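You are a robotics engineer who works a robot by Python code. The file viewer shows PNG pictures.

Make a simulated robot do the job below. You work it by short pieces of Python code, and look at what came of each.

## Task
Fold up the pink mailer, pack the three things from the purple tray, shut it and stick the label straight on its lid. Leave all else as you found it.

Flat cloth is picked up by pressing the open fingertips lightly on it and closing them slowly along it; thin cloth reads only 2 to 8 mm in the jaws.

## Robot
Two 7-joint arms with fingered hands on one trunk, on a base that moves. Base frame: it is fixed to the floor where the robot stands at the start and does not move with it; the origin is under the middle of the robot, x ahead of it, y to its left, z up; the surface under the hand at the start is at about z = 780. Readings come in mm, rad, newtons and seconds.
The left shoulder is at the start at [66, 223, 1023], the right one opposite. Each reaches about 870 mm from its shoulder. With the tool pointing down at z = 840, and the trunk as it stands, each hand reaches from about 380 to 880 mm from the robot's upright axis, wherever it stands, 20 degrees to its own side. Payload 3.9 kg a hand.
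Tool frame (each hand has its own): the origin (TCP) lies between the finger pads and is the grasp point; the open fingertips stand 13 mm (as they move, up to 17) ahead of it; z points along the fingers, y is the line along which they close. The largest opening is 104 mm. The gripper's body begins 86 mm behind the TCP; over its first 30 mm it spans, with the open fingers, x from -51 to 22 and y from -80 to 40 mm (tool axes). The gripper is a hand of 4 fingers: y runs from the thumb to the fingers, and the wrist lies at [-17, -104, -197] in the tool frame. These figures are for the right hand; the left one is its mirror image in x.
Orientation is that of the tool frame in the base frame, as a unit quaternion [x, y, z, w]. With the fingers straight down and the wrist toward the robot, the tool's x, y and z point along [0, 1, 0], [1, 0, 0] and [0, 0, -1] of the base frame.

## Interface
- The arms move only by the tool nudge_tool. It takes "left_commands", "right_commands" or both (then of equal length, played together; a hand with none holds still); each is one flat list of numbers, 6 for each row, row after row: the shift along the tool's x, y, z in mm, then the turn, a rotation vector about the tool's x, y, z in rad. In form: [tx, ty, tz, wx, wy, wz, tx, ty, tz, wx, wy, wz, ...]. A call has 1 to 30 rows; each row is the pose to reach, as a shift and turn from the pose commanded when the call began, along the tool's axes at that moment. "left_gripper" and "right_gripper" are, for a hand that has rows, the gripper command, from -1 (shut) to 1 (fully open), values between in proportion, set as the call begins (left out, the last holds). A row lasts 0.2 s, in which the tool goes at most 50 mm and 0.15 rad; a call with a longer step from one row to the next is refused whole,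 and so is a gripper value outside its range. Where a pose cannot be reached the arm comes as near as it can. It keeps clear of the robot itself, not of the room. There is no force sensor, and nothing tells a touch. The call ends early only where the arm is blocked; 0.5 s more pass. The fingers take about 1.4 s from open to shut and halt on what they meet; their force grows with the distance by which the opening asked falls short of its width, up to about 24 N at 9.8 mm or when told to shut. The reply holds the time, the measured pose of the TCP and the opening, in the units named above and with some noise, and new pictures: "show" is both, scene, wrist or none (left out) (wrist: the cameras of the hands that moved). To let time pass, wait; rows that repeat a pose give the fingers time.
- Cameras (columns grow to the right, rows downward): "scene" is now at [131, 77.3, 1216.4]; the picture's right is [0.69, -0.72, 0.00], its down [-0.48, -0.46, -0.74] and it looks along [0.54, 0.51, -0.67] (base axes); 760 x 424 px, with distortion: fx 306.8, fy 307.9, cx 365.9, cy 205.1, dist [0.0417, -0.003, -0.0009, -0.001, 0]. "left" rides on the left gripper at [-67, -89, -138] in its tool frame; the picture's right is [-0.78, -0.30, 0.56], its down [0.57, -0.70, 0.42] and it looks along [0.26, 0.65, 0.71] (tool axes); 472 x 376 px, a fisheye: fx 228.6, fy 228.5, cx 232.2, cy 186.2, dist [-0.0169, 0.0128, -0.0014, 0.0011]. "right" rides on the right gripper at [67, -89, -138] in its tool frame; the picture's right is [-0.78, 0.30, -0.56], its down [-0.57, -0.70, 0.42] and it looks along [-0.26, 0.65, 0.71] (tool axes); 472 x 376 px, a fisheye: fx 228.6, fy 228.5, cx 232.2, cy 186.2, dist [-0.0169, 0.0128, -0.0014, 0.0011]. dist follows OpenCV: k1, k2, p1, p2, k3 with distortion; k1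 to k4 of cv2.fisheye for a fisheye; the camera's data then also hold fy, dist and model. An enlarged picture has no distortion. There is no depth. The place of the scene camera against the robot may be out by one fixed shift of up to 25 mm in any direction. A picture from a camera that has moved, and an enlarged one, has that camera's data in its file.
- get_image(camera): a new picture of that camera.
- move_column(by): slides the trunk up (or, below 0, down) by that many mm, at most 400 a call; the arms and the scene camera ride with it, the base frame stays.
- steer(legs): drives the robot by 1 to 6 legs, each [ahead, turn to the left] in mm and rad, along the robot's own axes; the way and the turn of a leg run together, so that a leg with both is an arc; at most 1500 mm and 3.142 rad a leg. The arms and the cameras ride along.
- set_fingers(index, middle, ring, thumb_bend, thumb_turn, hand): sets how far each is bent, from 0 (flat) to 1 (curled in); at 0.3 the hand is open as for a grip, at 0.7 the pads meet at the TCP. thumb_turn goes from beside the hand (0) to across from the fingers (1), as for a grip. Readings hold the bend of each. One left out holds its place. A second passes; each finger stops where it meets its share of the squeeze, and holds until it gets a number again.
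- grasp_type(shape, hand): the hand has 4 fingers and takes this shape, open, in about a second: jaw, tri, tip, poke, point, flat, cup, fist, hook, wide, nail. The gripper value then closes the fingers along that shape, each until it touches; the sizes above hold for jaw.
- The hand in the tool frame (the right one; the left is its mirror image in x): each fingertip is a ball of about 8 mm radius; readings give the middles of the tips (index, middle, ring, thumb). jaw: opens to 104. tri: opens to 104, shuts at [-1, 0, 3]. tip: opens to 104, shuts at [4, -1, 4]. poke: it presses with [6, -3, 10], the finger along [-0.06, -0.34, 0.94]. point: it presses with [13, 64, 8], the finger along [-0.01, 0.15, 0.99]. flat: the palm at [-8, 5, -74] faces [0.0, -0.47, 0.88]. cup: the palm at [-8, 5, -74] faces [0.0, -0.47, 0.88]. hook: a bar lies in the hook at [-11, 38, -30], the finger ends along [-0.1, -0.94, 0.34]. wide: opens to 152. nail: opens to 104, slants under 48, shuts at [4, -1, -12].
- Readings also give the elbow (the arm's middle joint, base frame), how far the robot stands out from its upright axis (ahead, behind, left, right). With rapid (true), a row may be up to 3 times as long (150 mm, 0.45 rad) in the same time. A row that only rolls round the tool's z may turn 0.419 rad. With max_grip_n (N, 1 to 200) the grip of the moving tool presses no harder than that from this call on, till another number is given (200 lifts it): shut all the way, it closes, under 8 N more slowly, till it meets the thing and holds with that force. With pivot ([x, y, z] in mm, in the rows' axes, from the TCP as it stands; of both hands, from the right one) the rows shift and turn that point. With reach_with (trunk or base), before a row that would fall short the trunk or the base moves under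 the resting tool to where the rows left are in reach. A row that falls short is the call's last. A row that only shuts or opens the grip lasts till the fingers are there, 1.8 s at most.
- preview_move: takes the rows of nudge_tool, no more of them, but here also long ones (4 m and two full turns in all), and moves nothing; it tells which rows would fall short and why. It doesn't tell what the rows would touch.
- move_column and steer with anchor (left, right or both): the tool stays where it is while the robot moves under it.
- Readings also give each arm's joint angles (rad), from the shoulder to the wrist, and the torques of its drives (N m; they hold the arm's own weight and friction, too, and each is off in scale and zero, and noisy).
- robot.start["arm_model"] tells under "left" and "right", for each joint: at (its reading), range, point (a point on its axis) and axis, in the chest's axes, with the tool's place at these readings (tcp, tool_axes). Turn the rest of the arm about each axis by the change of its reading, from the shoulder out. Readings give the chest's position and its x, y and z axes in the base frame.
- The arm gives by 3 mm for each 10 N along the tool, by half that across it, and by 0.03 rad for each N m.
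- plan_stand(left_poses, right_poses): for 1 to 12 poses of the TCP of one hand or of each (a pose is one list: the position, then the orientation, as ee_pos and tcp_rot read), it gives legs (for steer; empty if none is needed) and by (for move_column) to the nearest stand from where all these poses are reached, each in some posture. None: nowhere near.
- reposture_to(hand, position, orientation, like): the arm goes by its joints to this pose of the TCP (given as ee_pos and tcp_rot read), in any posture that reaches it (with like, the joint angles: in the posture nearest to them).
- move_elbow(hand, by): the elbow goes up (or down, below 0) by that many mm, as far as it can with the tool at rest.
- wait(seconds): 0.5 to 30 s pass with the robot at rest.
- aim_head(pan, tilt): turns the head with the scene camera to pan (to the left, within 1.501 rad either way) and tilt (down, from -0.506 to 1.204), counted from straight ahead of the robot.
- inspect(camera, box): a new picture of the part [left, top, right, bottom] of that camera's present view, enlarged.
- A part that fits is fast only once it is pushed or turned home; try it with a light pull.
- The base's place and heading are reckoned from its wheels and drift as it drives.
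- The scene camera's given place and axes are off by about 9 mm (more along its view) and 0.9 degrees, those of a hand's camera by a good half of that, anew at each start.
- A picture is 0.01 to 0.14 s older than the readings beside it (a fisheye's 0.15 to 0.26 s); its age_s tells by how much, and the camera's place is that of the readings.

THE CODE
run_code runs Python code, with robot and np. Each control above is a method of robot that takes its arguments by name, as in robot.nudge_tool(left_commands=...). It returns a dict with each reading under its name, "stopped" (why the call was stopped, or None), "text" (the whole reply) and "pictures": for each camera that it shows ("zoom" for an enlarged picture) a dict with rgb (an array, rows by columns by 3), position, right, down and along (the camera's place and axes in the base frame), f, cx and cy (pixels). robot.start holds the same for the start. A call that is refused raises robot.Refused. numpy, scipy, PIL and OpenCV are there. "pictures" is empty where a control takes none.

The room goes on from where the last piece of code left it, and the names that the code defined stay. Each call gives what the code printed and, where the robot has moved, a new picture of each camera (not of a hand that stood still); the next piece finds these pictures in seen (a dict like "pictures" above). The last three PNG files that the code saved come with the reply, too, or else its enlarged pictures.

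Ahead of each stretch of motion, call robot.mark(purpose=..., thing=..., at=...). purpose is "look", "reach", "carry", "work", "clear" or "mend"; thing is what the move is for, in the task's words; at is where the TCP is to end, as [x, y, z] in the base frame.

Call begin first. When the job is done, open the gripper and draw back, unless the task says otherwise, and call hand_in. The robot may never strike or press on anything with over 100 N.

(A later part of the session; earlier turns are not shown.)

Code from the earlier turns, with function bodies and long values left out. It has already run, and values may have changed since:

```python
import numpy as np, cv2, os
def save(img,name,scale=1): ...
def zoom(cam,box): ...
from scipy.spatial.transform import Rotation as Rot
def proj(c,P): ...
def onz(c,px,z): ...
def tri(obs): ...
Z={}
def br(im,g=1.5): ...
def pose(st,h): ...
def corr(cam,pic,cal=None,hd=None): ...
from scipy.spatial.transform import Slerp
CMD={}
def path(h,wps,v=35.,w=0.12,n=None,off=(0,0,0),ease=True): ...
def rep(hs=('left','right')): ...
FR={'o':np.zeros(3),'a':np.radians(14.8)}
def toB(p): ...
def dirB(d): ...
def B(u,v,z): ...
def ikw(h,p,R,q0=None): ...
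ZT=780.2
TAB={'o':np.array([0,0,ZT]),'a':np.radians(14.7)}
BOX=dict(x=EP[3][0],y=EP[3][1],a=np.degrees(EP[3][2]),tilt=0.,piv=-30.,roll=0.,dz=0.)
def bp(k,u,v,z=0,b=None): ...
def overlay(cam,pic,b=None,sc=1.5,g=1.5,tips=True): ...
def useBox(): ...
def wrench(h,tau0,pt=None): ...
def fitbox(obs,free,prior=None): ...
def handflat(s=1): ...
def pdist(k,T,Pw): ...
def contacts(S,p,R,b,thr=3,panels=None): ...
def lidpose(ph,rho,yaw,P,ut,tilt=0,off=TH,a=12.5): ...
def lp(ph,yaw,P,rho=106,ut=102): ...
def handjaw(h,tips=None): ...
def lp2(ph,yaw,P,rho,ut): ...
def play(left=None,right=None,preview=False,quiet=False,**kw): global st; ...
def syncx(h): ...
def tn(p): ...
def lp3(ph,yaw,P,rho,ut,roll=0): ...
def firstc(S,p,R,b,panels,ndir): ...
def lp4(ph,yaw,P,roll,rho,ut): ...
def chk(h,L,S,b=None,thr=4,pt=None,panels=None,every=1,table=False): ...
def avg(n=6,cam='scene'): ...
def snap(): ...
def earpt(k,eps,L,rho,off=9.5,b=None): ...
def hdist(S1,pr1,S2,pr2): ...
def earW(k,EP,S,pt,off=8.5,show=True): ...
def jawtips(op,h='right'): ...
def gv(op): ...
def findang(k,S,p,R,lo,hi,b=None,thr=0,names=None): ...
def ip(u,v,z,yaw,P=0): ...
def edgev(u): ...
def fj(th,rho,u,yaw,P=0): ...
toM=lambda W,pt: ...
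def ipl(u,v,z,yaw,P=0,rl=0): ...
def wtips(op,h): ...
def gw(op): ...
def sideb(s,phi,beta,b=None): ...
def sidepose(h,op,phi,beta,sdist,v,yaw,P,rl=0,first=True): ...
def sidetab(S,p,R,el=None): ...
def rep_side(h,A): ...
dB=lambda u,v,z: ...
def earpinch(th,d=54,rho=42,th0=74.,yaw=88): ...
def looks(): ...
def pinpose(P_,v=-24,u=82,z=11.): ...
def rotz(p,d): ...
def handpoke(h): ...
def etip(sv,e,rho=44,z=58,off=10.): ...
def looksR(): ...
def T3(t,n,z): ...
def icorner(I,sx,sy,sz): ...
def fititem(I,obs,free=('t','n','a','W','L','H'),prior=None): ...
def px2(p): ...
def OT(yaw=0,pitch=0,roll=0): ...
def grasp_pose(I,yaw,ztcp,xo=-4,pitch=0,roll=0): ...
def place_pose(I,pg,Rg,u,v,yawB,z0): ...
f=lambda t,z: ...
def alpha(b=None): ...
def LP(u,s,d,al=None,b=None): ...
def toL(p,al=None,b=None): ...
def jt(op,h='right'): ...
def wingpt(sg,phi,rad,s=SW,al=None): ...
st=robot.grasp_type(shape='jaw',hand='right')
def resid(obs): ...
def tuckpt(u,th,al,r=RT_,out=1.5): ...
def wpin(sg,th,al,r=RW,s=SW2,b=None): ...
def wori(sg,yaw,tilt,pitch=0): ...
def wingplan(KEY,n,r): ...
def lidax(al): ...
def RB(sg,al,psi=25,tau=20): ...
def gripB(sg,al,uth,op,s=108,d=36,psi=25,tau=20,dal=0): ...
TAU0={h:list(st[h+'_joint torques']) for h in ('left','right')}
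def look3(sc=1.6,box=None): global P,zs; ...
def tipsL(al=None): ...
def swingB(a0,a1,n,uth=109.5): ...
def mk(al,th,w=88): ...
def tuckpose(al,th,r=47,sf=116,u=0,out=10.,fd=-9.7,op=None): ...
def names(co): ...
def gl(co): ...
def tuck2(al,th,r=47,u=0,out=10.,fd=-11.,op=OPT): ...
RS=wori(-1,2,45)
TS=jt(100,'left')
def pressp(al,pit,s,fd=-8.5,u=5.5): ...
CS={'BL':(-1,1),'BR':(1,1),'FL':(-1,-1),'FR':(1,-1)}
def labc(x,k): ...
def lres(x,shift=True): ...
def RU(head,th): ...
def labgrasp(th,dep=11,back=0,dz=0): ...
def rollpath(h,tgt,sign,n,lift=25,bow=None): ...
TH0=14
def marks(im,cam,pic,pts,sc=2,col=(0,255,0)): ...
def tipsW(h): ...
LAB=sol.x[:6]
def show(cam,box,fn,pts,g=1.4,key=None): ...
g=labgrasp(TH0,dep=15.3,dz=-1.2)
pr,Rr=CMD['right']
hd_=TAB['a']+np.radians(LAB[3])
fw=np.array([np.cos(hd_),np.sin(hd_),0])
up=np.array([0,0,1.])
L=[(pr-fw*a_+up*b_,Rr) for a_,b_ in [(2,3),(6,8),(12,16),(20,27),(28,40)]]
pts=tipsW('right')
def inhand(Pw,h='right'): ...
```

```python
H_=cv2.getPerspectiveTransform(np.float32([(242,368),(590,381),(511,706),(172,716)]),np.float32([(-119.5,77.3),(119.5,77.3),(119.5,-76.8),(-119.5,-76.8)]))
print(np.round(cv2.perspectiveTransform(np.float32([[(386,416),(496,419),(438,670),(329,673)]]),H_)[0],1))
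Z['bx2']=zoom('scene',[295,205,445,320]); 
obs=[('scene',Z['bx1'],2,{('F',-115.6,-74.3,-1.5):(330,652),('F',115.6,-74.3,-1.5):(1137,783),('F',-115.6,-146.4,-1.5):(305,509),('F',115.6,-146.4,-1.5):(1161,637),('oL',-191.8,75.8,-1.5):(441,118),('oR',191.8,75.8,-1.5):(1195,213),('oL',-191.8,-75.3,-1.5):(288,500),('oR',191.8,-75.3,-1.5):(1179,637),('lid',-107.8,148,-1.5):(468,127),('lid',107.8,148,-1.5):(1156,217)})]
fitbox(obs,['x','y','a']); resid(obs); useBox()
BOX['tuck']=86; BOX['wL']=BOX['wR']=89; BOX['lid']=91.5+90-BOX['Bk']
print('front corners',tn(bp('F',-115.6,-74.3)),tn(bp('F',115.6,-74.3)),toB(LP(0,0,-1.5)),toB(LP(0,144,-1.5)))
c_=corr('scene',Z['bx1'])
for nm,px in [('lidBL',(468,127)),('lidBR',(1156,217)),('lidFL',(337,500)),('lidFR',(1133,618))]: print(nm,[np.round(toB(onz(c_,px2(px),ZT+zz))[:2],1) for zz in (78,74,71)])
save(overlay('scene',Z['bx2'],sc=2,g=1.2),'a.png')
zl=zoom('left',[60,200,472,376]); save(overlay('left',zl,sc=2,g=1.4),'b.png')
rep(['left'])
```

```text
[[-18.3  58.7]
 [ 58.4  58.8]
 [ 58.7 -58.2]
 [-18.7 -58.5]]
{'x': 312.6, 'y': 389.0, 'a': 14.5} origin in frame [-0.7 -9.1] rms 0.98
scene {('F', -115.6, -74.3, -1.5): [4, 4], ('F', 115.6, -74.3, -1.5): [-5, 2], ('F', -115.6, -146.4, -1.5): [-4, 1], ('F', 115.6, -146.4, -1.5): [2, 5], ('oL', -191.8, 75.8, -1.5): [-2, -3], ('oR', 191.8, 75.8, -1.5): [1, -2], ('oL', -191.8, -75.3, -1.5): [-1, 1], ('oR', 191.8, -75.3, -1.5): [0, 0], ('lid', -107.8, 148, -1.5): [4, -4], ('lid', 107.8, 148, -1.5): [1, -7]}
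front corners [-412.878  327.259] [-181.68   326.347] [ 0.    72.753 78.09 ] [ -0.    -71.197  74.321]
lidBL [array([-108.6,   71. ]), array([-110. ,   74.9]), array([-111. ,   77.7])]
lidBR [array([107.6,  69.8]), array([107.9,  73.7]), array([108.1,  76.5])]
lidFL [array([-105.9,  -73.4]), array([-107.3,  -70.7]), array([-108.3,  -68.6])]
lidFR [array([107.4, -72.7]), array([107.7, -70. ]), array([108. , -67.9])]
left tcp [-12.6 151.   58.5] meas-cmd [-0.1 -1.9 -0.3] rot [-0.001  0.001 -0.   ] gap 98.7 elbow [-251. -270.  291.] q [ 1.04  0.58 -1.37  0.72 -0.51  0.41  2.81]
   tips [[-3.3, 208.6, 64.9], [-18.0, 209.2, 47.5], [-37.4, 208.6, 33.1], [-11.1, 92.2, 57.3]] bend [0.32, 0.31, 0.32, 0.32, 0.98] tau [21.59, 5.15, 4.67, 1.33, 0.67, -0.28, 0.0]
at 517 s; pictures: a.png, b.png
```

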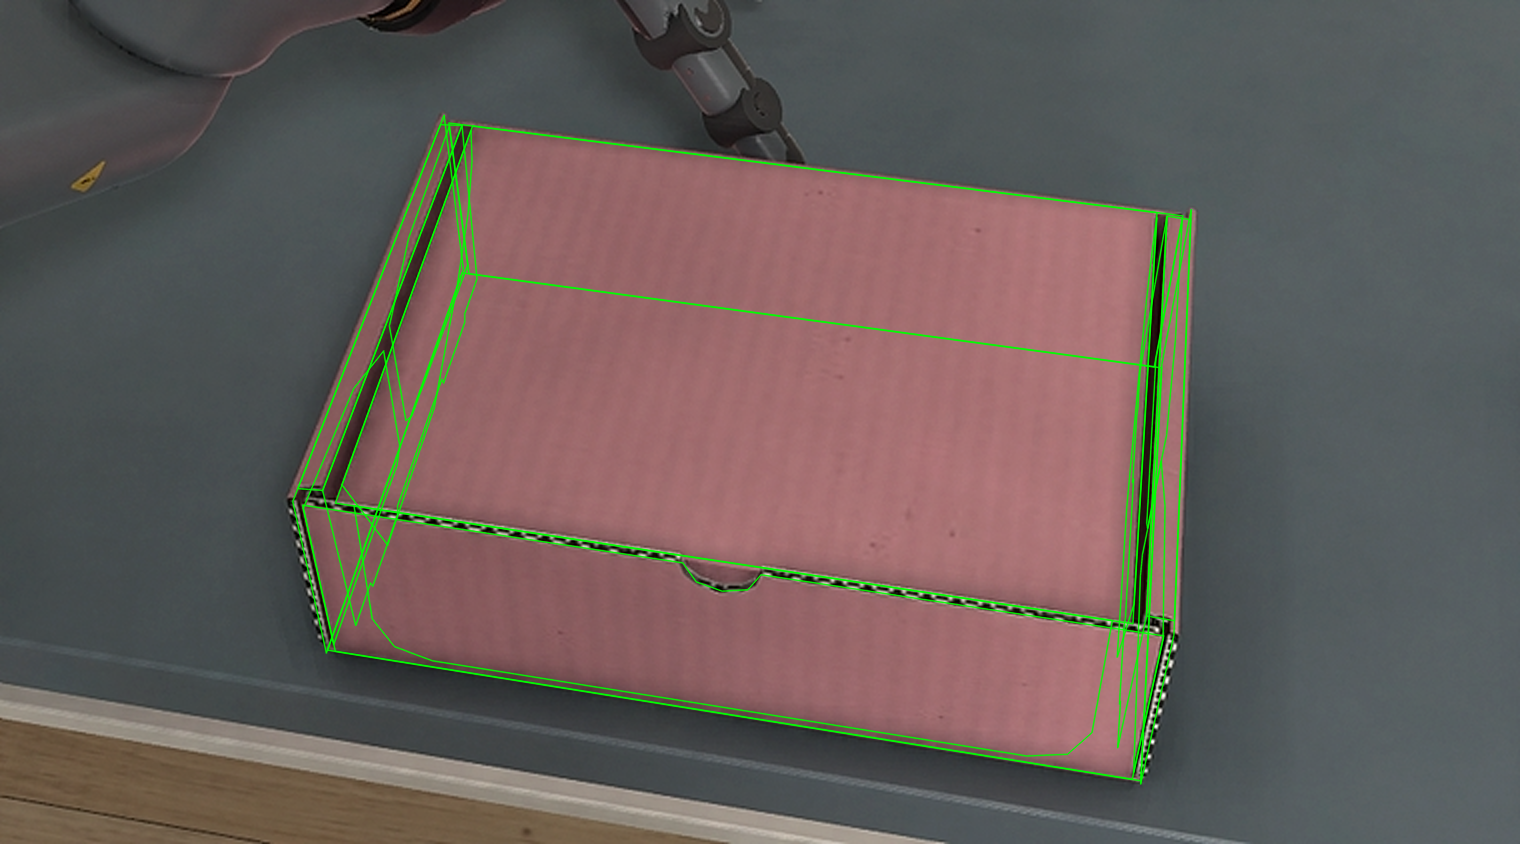

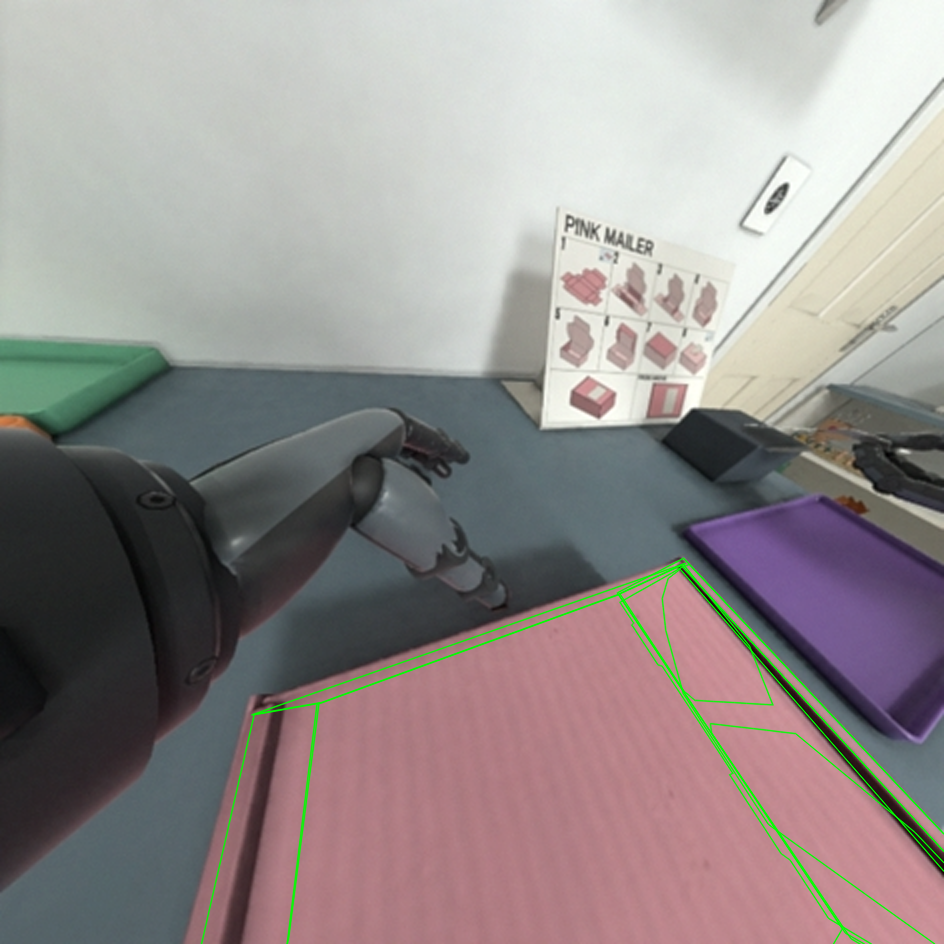

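```python
FE=np.array([-2.4,9.0,104.])
def labpose(u,v,z,yaw=-0.8,th=TH0):
    R_=RU(FR['a']+np.radians(yaw),th); return (B(u,v,z)-R_@FE,R_)
hov=labpose(20,58,91)
pr,Rr=CMD['right']; S_=Slerp([0,1],Rot.from_matrix([Rr,hov[1]]))
print(np.round(toB(pr)),np.round(toB(hov[0])))
L=path('right',[(B(430,85,142),S_(0.1).as_matrix()),(B(280,10,152),S_(0.5).as_matrix()),(B(110,-38,146),S_(0.9).as_matrix()),(hov[0]+dB(14,0,8),hov[1]),hov],v=36,w=0.1)
q=None
for i,(p,R) in enumerate(L):
    q,e,er,el=ikw('right',p,R,q)
    print(i,np.round(toB(p)),'far',np.round(toB(p+R@FE)),round(e,1),np.round(q,2),hdist(handjaw('right',jt(0)),(p,R),handjaw('left',TS),CMD['left']))
play(right=L,preview=True)
```

```text
[470. 114. 114.] [ 21. -41. 125.]
0 [454. 102. 129.] far [461. 200.  95.] 0.0 [ 1.01  1.44 -1.46  1.78  0.76 -0.65 -1.91] (412, 'ring', 'thumb')
1 [435.  89. 141.] far [442. 187. 107.] 0.0 [ 0.95  1.46 -1.36  1.87  0.74 -0.72 -1.9 ] (398, 'ring', 'thumb')
2 [413.  75. 144.] far [419. 173. 111.] 0.0 [ 0.91  1.47 -1.32  1.95  0.7  -0.78 -1.85] (379, 'ring', 'thumb')
3 [387.  60. 147.] far [392. 158. 113.] 0.0 [ 0.88  1.46 -1.29  2.03  0.65 -0.84 -1.8 ] (356, 'ring', 'thumb')
4 [357.  44. 150.] far [362. 143. 116.] 0.0 [ 0.86  1.44 -1.27  2.1   0.6  -0.92 -1.75] (332, 'ring', 'thumb')
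5 [326.  29. 151.] far [330. 128. 117.] 0.0 [ 0.85  1.4  -1.25  2.16  0.56 -1.   -1.7 ] (307, 'ring', 'thumb')
6 [292.  15. 152.] far [296. 114. 118.] 0.0 [ 0.86  1.34 -1.26  2.21  0.52 -1.09 -1.66] (280, 'ring', 'thumb')
7 [259.   2. 152.] far [262. 101. 118.] 0.0 [ 0.88  1.27 -1.28  2.24  0.49 -1.18 -1.61] (253, 'ring', 'thumb')
8 [225. -10. 151.] far [227.  89. 117.] 0.0 [ 0.92  1.19 -1.32  2.26  0.46 -1.26 -1.56] (228, 'ring', 'thumb')
9 [191. -21. 150.] far [192.  78. 116.] 0.0 [ 0.98  1.1  -1.38  2.26  0.45 -1.33 -1.5 ] (206, 'ring', 'thumb')
10 [157. -30. 149.] far [158.  69. 115.] 0.0 [ 1.05  1.01 -1.44  2.24  0.46 -1.39 -1.43] (186, 'ring', 'thumb')
11 [125. -36. 147.] far [125.  63. 113.] 0.0 [ 1.13  0.91 -1.51  2.21  0.48 -1.42 -1.36] (170, 'ring', 'thumb')
12 [ 95. -39. 145.] far [ 95.  59. 111.] 0.0 [ 1.21  0.82 -1.57  2.16  0.51 -1.43 -1.3 ] (153, 'ring', 'cam')
13 [ 67. -40. 141.] far [ 66.  58. 107.] 0.0 [ 1.28  0.73 -1.62  2.1   0.55 -1.43 -1.25] (136, 'ring', 'cam')
14 [ 41. -41. 135.] far [ 40.  58. 101.] 0.0 [ 1.33  0.65 -1.65  2.04  0.58 -1.43 -1.21] (124, 'ring', 'cam')
15 [ 21. -41. 125.] far [20. 58. 91.] 0.0 [ 1.34  0.57 -1.67  1.97  0.59 -1.42 -1.19] (120, 'ring', 'cam')
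16 rows; every row is in reach
at 517 s; pictures: scene
```

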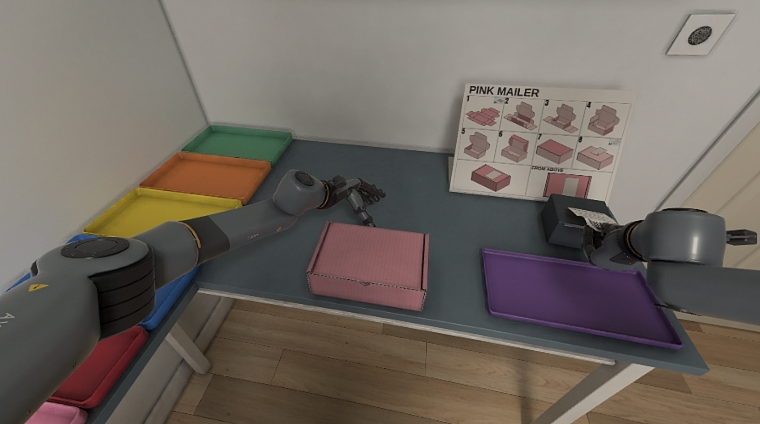

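```python
robot.mark(purpose='carry',thing="the label",at=[float(x) for x in labpose(20,58,77)[0]])
Lrest=L[10:]
r=play(right=L[:10])
print(st['right_fingertips'])
def farW():
    p_,R_=pose(st,'right'); return [p_+R_@np.array(x) for x in [(-41.2,8.7,103),(36.4,9.2,105.2)]]
pts=farW()
def boxaround(cam,Pw,w,hh=None):
    pic=robot.get_image(camera=cam)['pictures'][cam]; q_=proj(corr(cam,pic),np.array(Pw)); H0,W0=pic['rgb'].shape[:2]; hh=hh or w
    return [int(max(0,q_[0]-w)),int(max(0,q_[1]-hh)),int(min(W0,q_[0]+w)),int(min(H0,q_[1]+hh))]
mid=(pts[0]+pts[1])/2
show('scene',boxaround('scene',mid-dB(0,30,-10),65,36),'a.png',pts,1.2,key='s'); show('right',[110,150,290,330],'b.png',pts,1.2,'r'); show('left',boxaround('left',mid,60),'c.png',pts,key='l');
```

```text
rows 10 took 2.6
right tcp [190.1 -21.7 149.6] meas-cmd [-0.5 -0.8 -0.6] rot [-0.002  0.    -0.   ] gap 0.0 elbow [ 456. -271.  476.] q [ 1.61  1.11 -2.03  2.27  0.54 -1.08 -1.13]
   tips [[197.6, -18.4, 145.1], [179.2, -18.2, 145.1], [161.9, -20.3, 149.6], [190.7, -18.0, 156.7]] bend [0.71, 0.71, 0.72, 0.7, 1.0] tau [13.51, 3.83, 5.98, 0.13, -1.1, -0.33, 0.12]
[[7.4, 3.5, 4.6], [-11.0, 3.6, 4.1], [-28.2, -0.1, 0.3], [0.5, -7.8, 1.9]]
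at 519 s; pictures: scene, right, a.png, b.png, c.png
```

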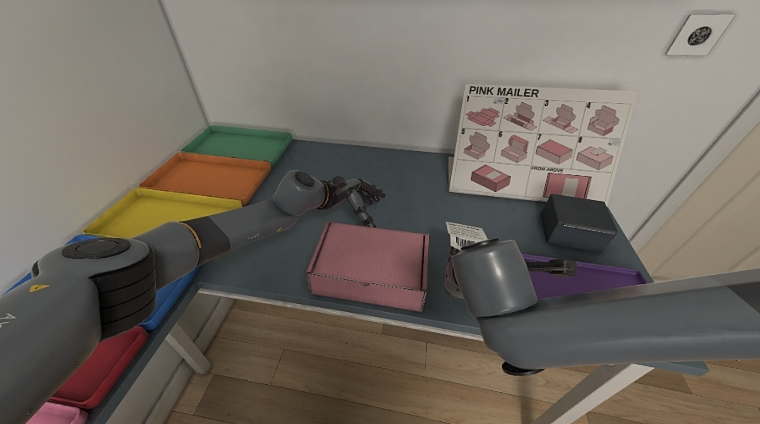

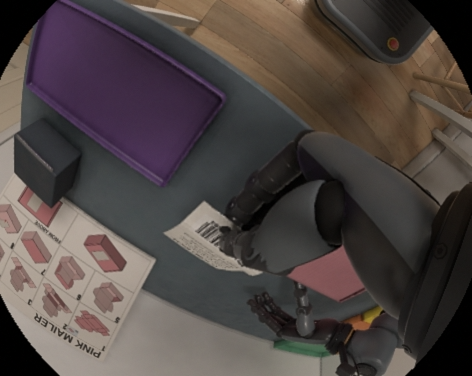

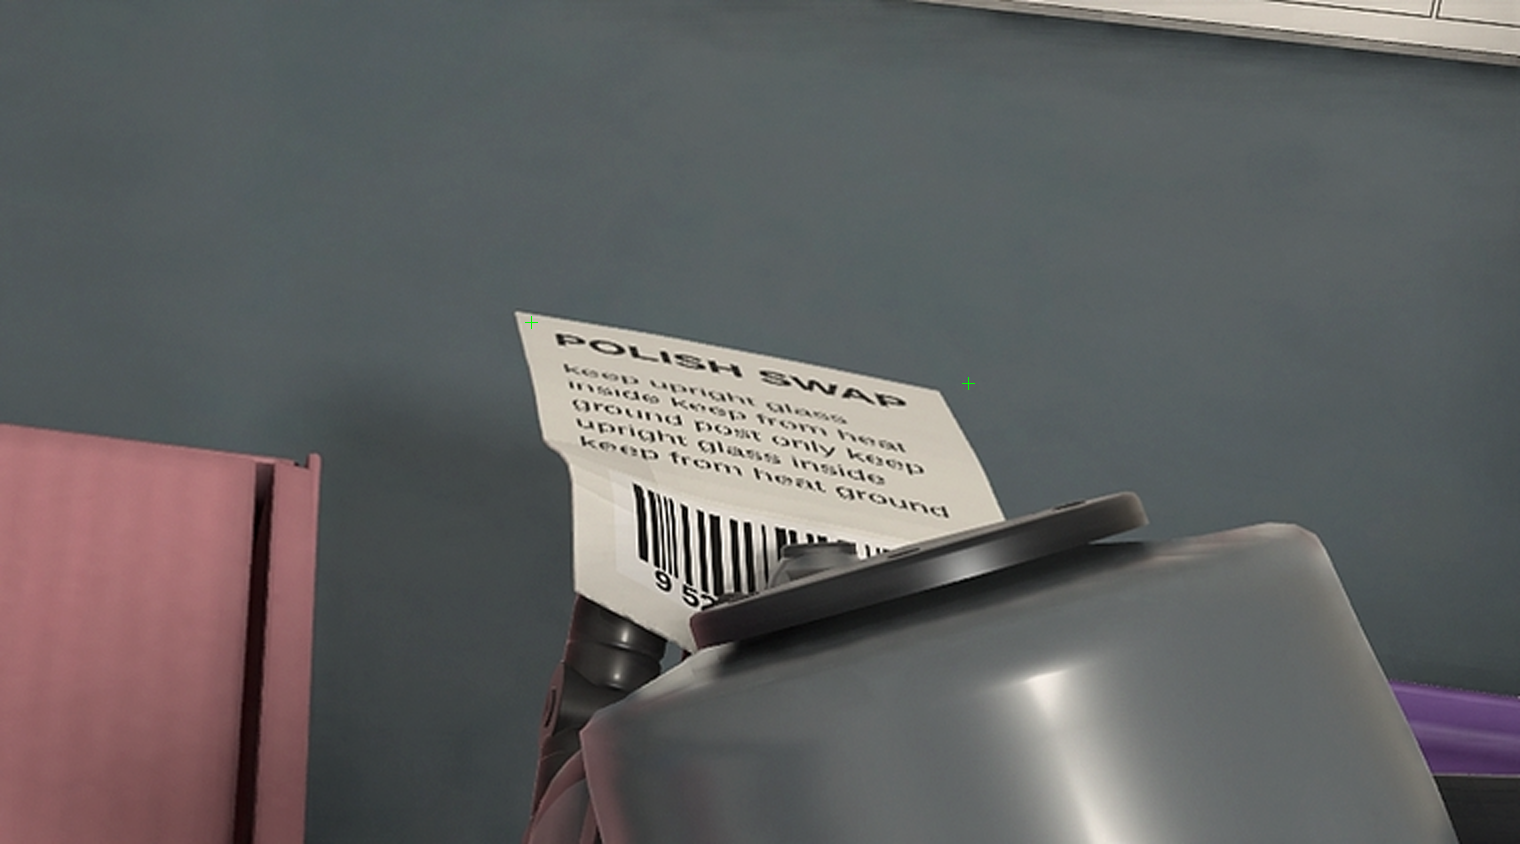

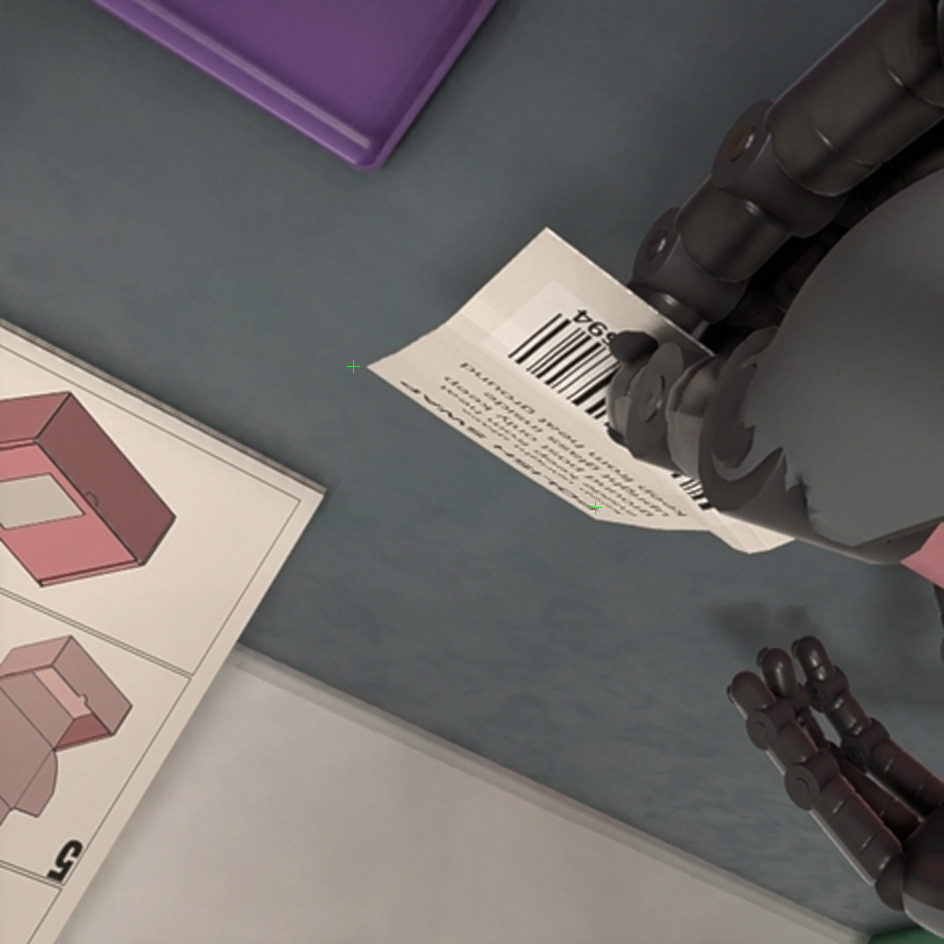

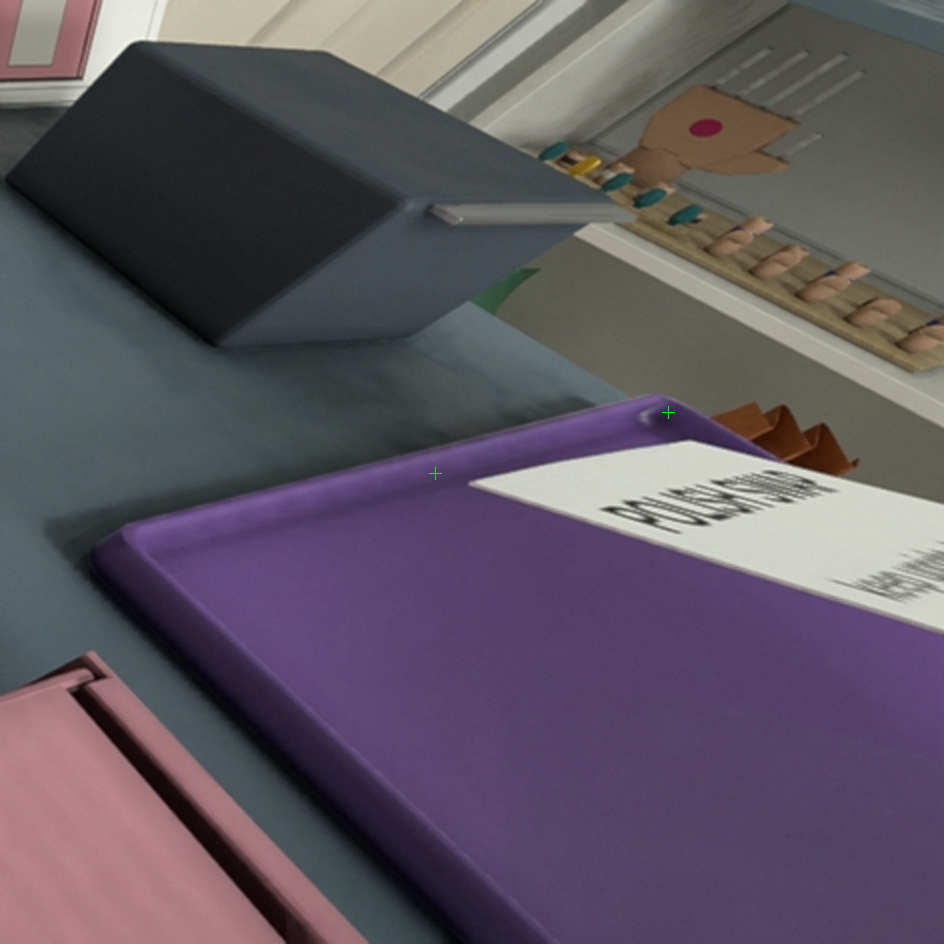

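```python
def tri3(d,show_=True):
    out={}
    for nm,o in d.items():
        Pw,e_=tri([(corr({'s':'scene','l':'left','r':'right'}[k],Z[k]),px2(px)) for k,px in o.items()]); out[nm]=Pw
        print(nm,np.round(toB(Pw),1),np.round(e_,1),'in hand',np.round(inhand(Pw),1))
    return out
o=tri3({'BL':dict(s=(515,311),l=(469,484),r=(598,519)),'BR':dict(s=(938,391),l=(693,441),r=(368,368)),
        'BLsr':dict(s=(515,311),r=(598,519)),'BRsr':dict(s=(938,391),r=(368,368)),'BLsl':dict(s=(515,311),l=(469,484)),'BRsl':dict(s=(938,391),l=(693,441))})
for s_ in ('','sr','sl'):
    d=dirB(o['BR'+s_]-o['BL'+s_]); print(s_,np.round(d,1),'yaw',np.degrees(np.arctan2(d[1],d[0])).round(1))
print('hand x',np.round(dirB(pose(st,'right')[1][:,0]),3))
```

```text
BL [150.1  75.8 119.3] [1.2 1.5 1.5] in hand [-43.7   6.  100.3]
BR [225.8  72.5 115.4] [1.4 1.3 1.6] in hand [ 32.1   9.9 101. ]
BLsr [149.7  79.4 117.3] [0.4 0.4] in hand [-44.2   7.1 104.3]
BRsr [226.2  78.  111.6] [0.7 0.7] in hand [ 32.3  12.2 107.2]
BLsl [148.8  74.9 119.8] [0.9 0.9] in hand [-45.    5.8  99.3]
BRsl [224.1  71.8 115.7] [0.7 0.7] in hand [ 30.5   9.8 100.1]
 [75.7 -3.3 -4. ] yaw -2.5
sr [76.6 -1.4 -5.7] yaw -1.0
sl [75.4 -3.1 -4.1] yaw -2.4
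hand x [ 0.999 -0.039 -0.   ]
at 519 s; pictures: none, as the robot has not moved
```

```python
FE=np.array([-5.8,8.3,101.5])
hov=labpose(20,58.5,90,yaw=0)
pr,Rr=CMD['right']; S_=Slerp([0,1],Rot.from_matrix([Rr,hov[1]]))
L=path('right',[(B(110,-36,145),S_(0.6).as_matrix()),(hov[0]+dB(16,0,7),hov[1]),hov],v=28,w=0.1)
r=play(right=L)
def farW():
    p_,R_=pose(st,'right'); return [p_+R_@np.array(x) for x in [(-43.8,6.2,101),(32.1,10.3,102)]]
TG=[B(-18.4,58.5,76.7),B(58.4,58.5,76.7),B(58.4,-58.5,73.7),B(-18.4,-58.5,73.7)]
def show3(sb=None):
    pts=farW(); mid=(pts[0]+pts[1])/2
    for cam,box,fn,g_ in [('scene',sb or boxaround('scene',B(20,45,80),60,33),'a.png',1.2),('right',[100,150,300,340],'b.png',1.3),('left',boxaround('left',B(25,50,80),85),'c.png',1.2)]:
        z_=zoom(cam,box); Z[cam[0]]=z_; im=cv2.resize(br(z_['rgb'],g_),None,fx=2,fy=2,interpolation=cv2.INTER_CUBIC)
        marks(im,cam,z_,pts); marks(im,cam,z_,TG,col=(0,80,255)); save(im,fn)
show3()
```

```text
rows 7 took 1.9
right tcp [ 24.4 -37.4 122.9] meas-cmd [-1.4  0.6  0.3] rot [-0.001 -0.001 -0.007] gap 0.0 elbow [ 319. -210.  435.] q [ 1.61  0.57 -1.89  2.    0.72 -1.26 -1.02]
   tips [[31.8, -33.8, 118.4], [13.4, -34.2, 118.4], [-3.8, -36.9, 122.9], [24.9, -33.7, 130.0]] bend [0.71, 0.71, 0.72, 0.7, 1.0] tau [13.92, 5.03, 7.23, -0.48, -1.14, -0.31, 0.13]
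at 521 s; pictures: scene, right, a.png, b.png, c.png
```

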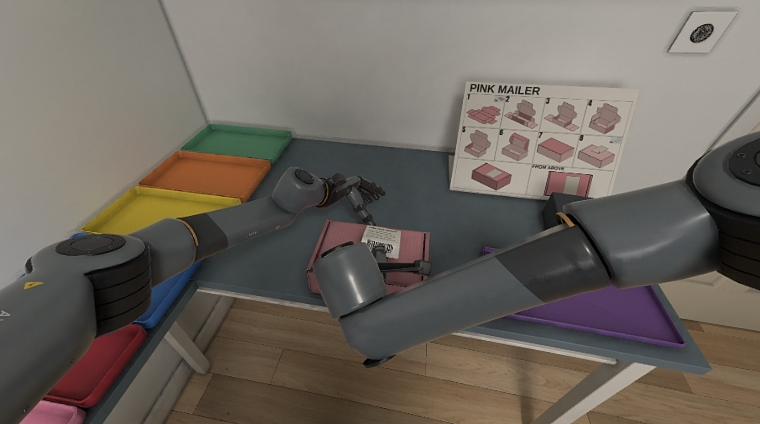

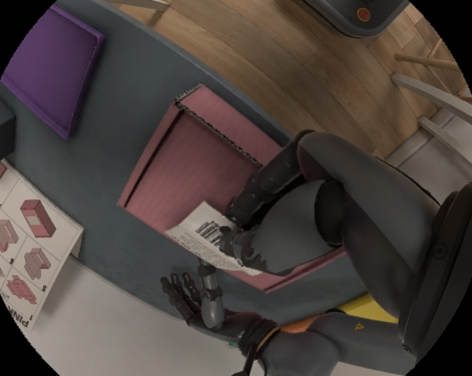

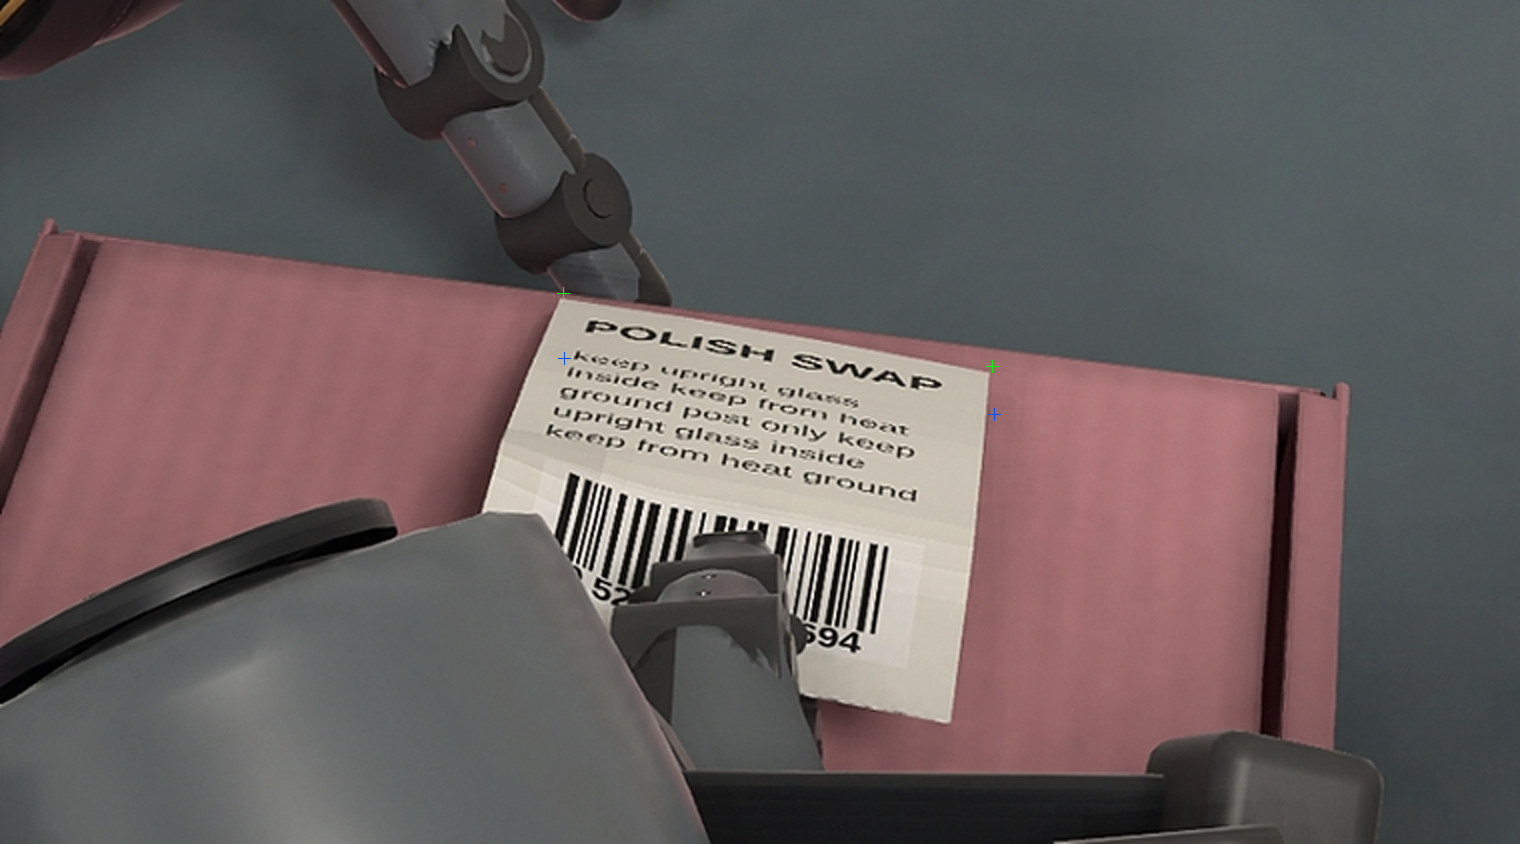

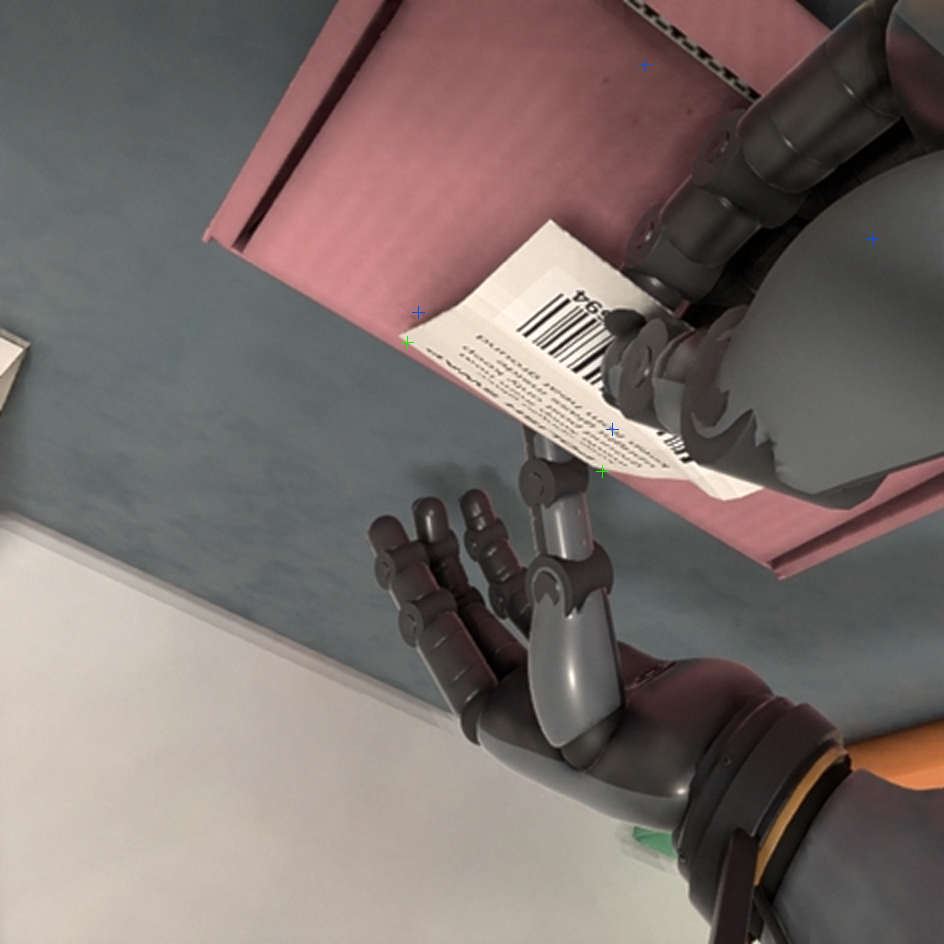

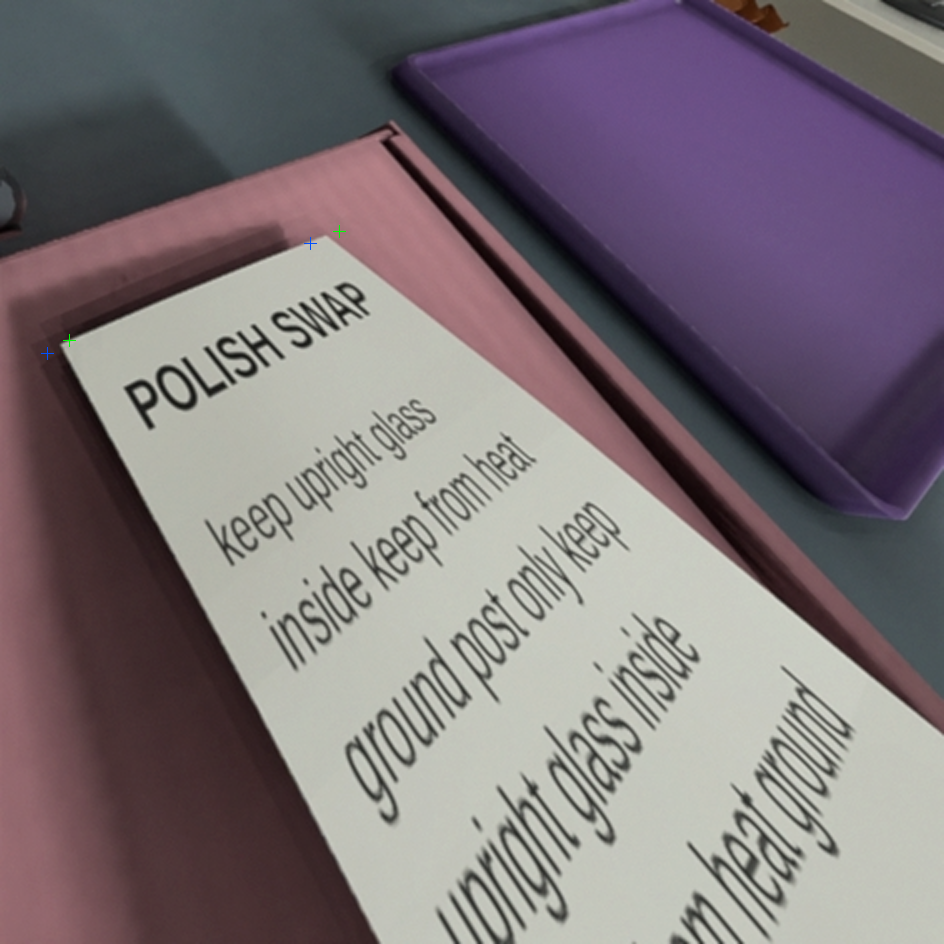

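```python
o=tri3({'BL':dict(s=(560,299),l=(61,345)),'BR':dict(s=(990,373),l=(327,236),r=(400,336)),'BRsl':dict(s=(990,373),l=(327,236)),'BRsr':dict(s=(990,373),r=(400,336)),'FR':dict(s=(951,723),r=(552,220)),
 'boxBR':dict(s=(1345,384),l=(394,122),r=(204,239)),'boxBRsl':dict(s=(1345,384),l=(394,122)),'boxBL':dict(s=(48,220),r=(781,579))})
print(np.round(toB(bp('oR',191.8,75.8,-1.5)),1),np.round(toB(bp('oL',-191.8,75.8,-1.5)),1))
```

```text
BL [-19.5  59.3  90.5] [0.4 0.4] in hand [-44.6   7.9 101.4]
BR [57.8 59.8 85.3] [0.8 1.6 2.2] in hand [ 32.7  12.8 103.6]
BRsl [56.7 59.2 85.4] [0.6 0.6] in hand [ 31.6  12.9 103. ]
BRsr [58.1 62.3 84. ] [1.4 1.4] in hand [ 33.   13.5 106.5]
FR [ 58.9 -39.  114.1] [1.6 1.6] in hand [34.6  8.9  0.8]
boxBR [120.8  78.3  76.4] [2.  1.3 3.2] in hand [ 95.5  16.9 124.2]
boxBRsl [119.2  77.7  75.7] [0.2 0.2] in hand [ 93.9  17.7 123.8]
boxBL [-118.7   79.8   76.3] [2.1 2.1] in hand [-144.    16.8  124. ]
[119.5  75.8  76.7] [-119.5   75.8   76.7]
at 521 s; pictures: none, as the robot has not moved
```

```python
FE=np.array([-6.5,10.4,102.2])
pr,Rr=CMD['right']; pm,Rm_=pose(st,'right'); ER=pm+Rm_@FE-(pr+Rr@FE); print(np.round(dirB(ER),1))
def lp2(v,z,th,u=20): 
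    p_,R_=labpose(u,v,z,yaw=0.1,th=th); return (p_-0.7*ER,R_)
Ra=path('right',[lp2(60.3,80,19),lp2(60.3,73.5,23)],n=7,off=FE) if False else [lp2(60.3,z_,t_) for z_,t_ in zip([86.5,84,81,78.2,76,74.4,73.5],[15,16.5,18.2,20,21.4,22.4,23])]
TL=np.array(st['left_fingertips'][3])
def lth(u,v,z,R_=None):
    R_=RS if R_ is None else R_; return (B(u,v,z)-R_@TL,R_)
Lf=path('left',[lth(-8,94,85),lth(6,80,106),lth(20,50,106)],n=7)
for (p,R),x in zip(Ra,Lf): print(np.round(toB(p),1),np.round(toB(x[0]+x[1]@TL)),hdist(handjaw('right',jt(0)),(p,R),handjaw('left',TS),x))
chk('left',Lf,handjaw('left',st['left_fingertips']),thr=8)
play(left=Lf,right=Ra,preview=True)
```

```text
[-0.7  0.6  0.2]
[ 27.2 -36.1 122.9] [-10.  94.  69.] (120, 'ring', 'thumb')
[ 27.2 -35.1 122.9] [-9. 94. 81.] (117, 'middle', 'thumb')
[ 27.2 -33.9 122.7] [-5. 91. 94.] (110, 'middle', 'thumb')
[ 27.1 -32.6 122.8] [  4.  83. 105.] (96, 'thumb', 'thumb')
[ 27.1 -31.5 122.8] [ 11.  73. 106.] (84, 'thumb', 'thumb')
[ 27.1 -30.6 122.8] [ 16.  61. 106.] (70, 'thumb', 'thumb')
[ 27.1 -30.1 122.9] [ 20.  50. 106.] (58, 'thumb', 'thumb')
0 [-12 153  70] e0 q4 0.99 el [-255 -249  360] {}
1 [-10 153  82] e0 q4 1.06 el [-255 -247  377] {}
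2 [ -6 150  95] e0 q4 1.12 el [-259 -247  391] {}
3 [  2 141 107] e0 q4 1.24 el [-265 -249  405] {}
4 [  9 132 107] e0 q4 1.33 el [-273 -252  407] {}
5 [ 14 120 107] e0 q4 1.40 el [-303 -283  324] {}
6 [ 19 109 107] e0 q4 1.45 el [-305 -298  292] {}
7 rows; every row is in reach
at 521 s; pictures: scene
```

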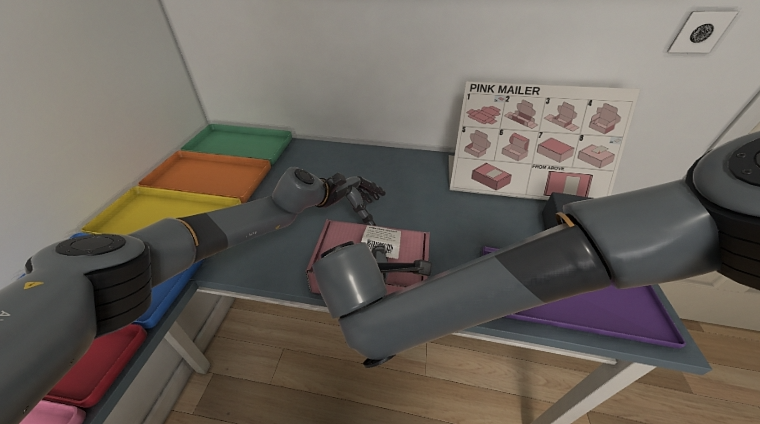

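```python
robot.mark(purpose='carry',thing="the label",at=[float(x) for x in Ra[-1][0]])
r=play(left=Lf,right=Ra)
TAU0={h:list(st[h+'_joint torques']) for h in ('left','right')}
def show3(sb=None,pts=()):
    for cam,box,fn,g_ in [('scene',sb or boxaround('scene',B(20,30,80),60,36),'a.png',1.2),('right',boxaround('right',B(25,5,80),75),'b.png',1.3),('left',boxaround('left',B(25,25,80),85),'c.png',1.2)]:
        z_=zoom(cam,box); Z[cam[0]]=z_; im=cv2.resize(br(z_['rgb'],g_),None,fx=2,fy=2,interpolation=cv2.INTER_CUBIC)
        marks(im,cam,z_,pts); marks(im,cam,z_,TG,col=(0,80,255)); save(im,fn)
show3()
```

```text
rows 7 took 1.9
left tcp [ 17.9 108.  106.5] meas-cmd [-0.6 -0.7 -0.8] rot [-0. -0.  0.] gap 98.7 elbow [-302. -272.  358.] q [ 1.24  0.83 -1.67  1.2  -0.37  0.16  2.95]
   tips [[27.2, 165.6, 113.0], [12.5, 166.2, 95.5], [-6.8, 165.7, 81.1], [19.4, 49.3, 105.2]] bend [0.32, 0.31, 0.32, 0.32, 0.98] tau [19.77, 4.28, 5.84, -1.19, 0.5, -0.26, -0.08]
right tcp [ 26.9 -30.5 122.6] meas-cmd [-0.3 -0.4 -0.3] rot [-0.003 -0.004 -0.004] gap 0.0 elbow [ 327. -212.  443.] q [ 1.63  0.6  -1.82  1.96  0.94 -1.18 -1.18]
   tips [[34.3, -27.7, 117.6], [15.9, -28.1, 117.6], [-1.3, -30.1, 122.5], [27.4, -25.7, 129.0]] bend [0.71, 0.71, 0.72, 0.7, 1.0] tau [14.34, 3.4, 7.87, -0.7, -1.21, -0.22, 0.17]
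at 523 s; pictures: scene, right, left, a.png, b.png, c.png
```

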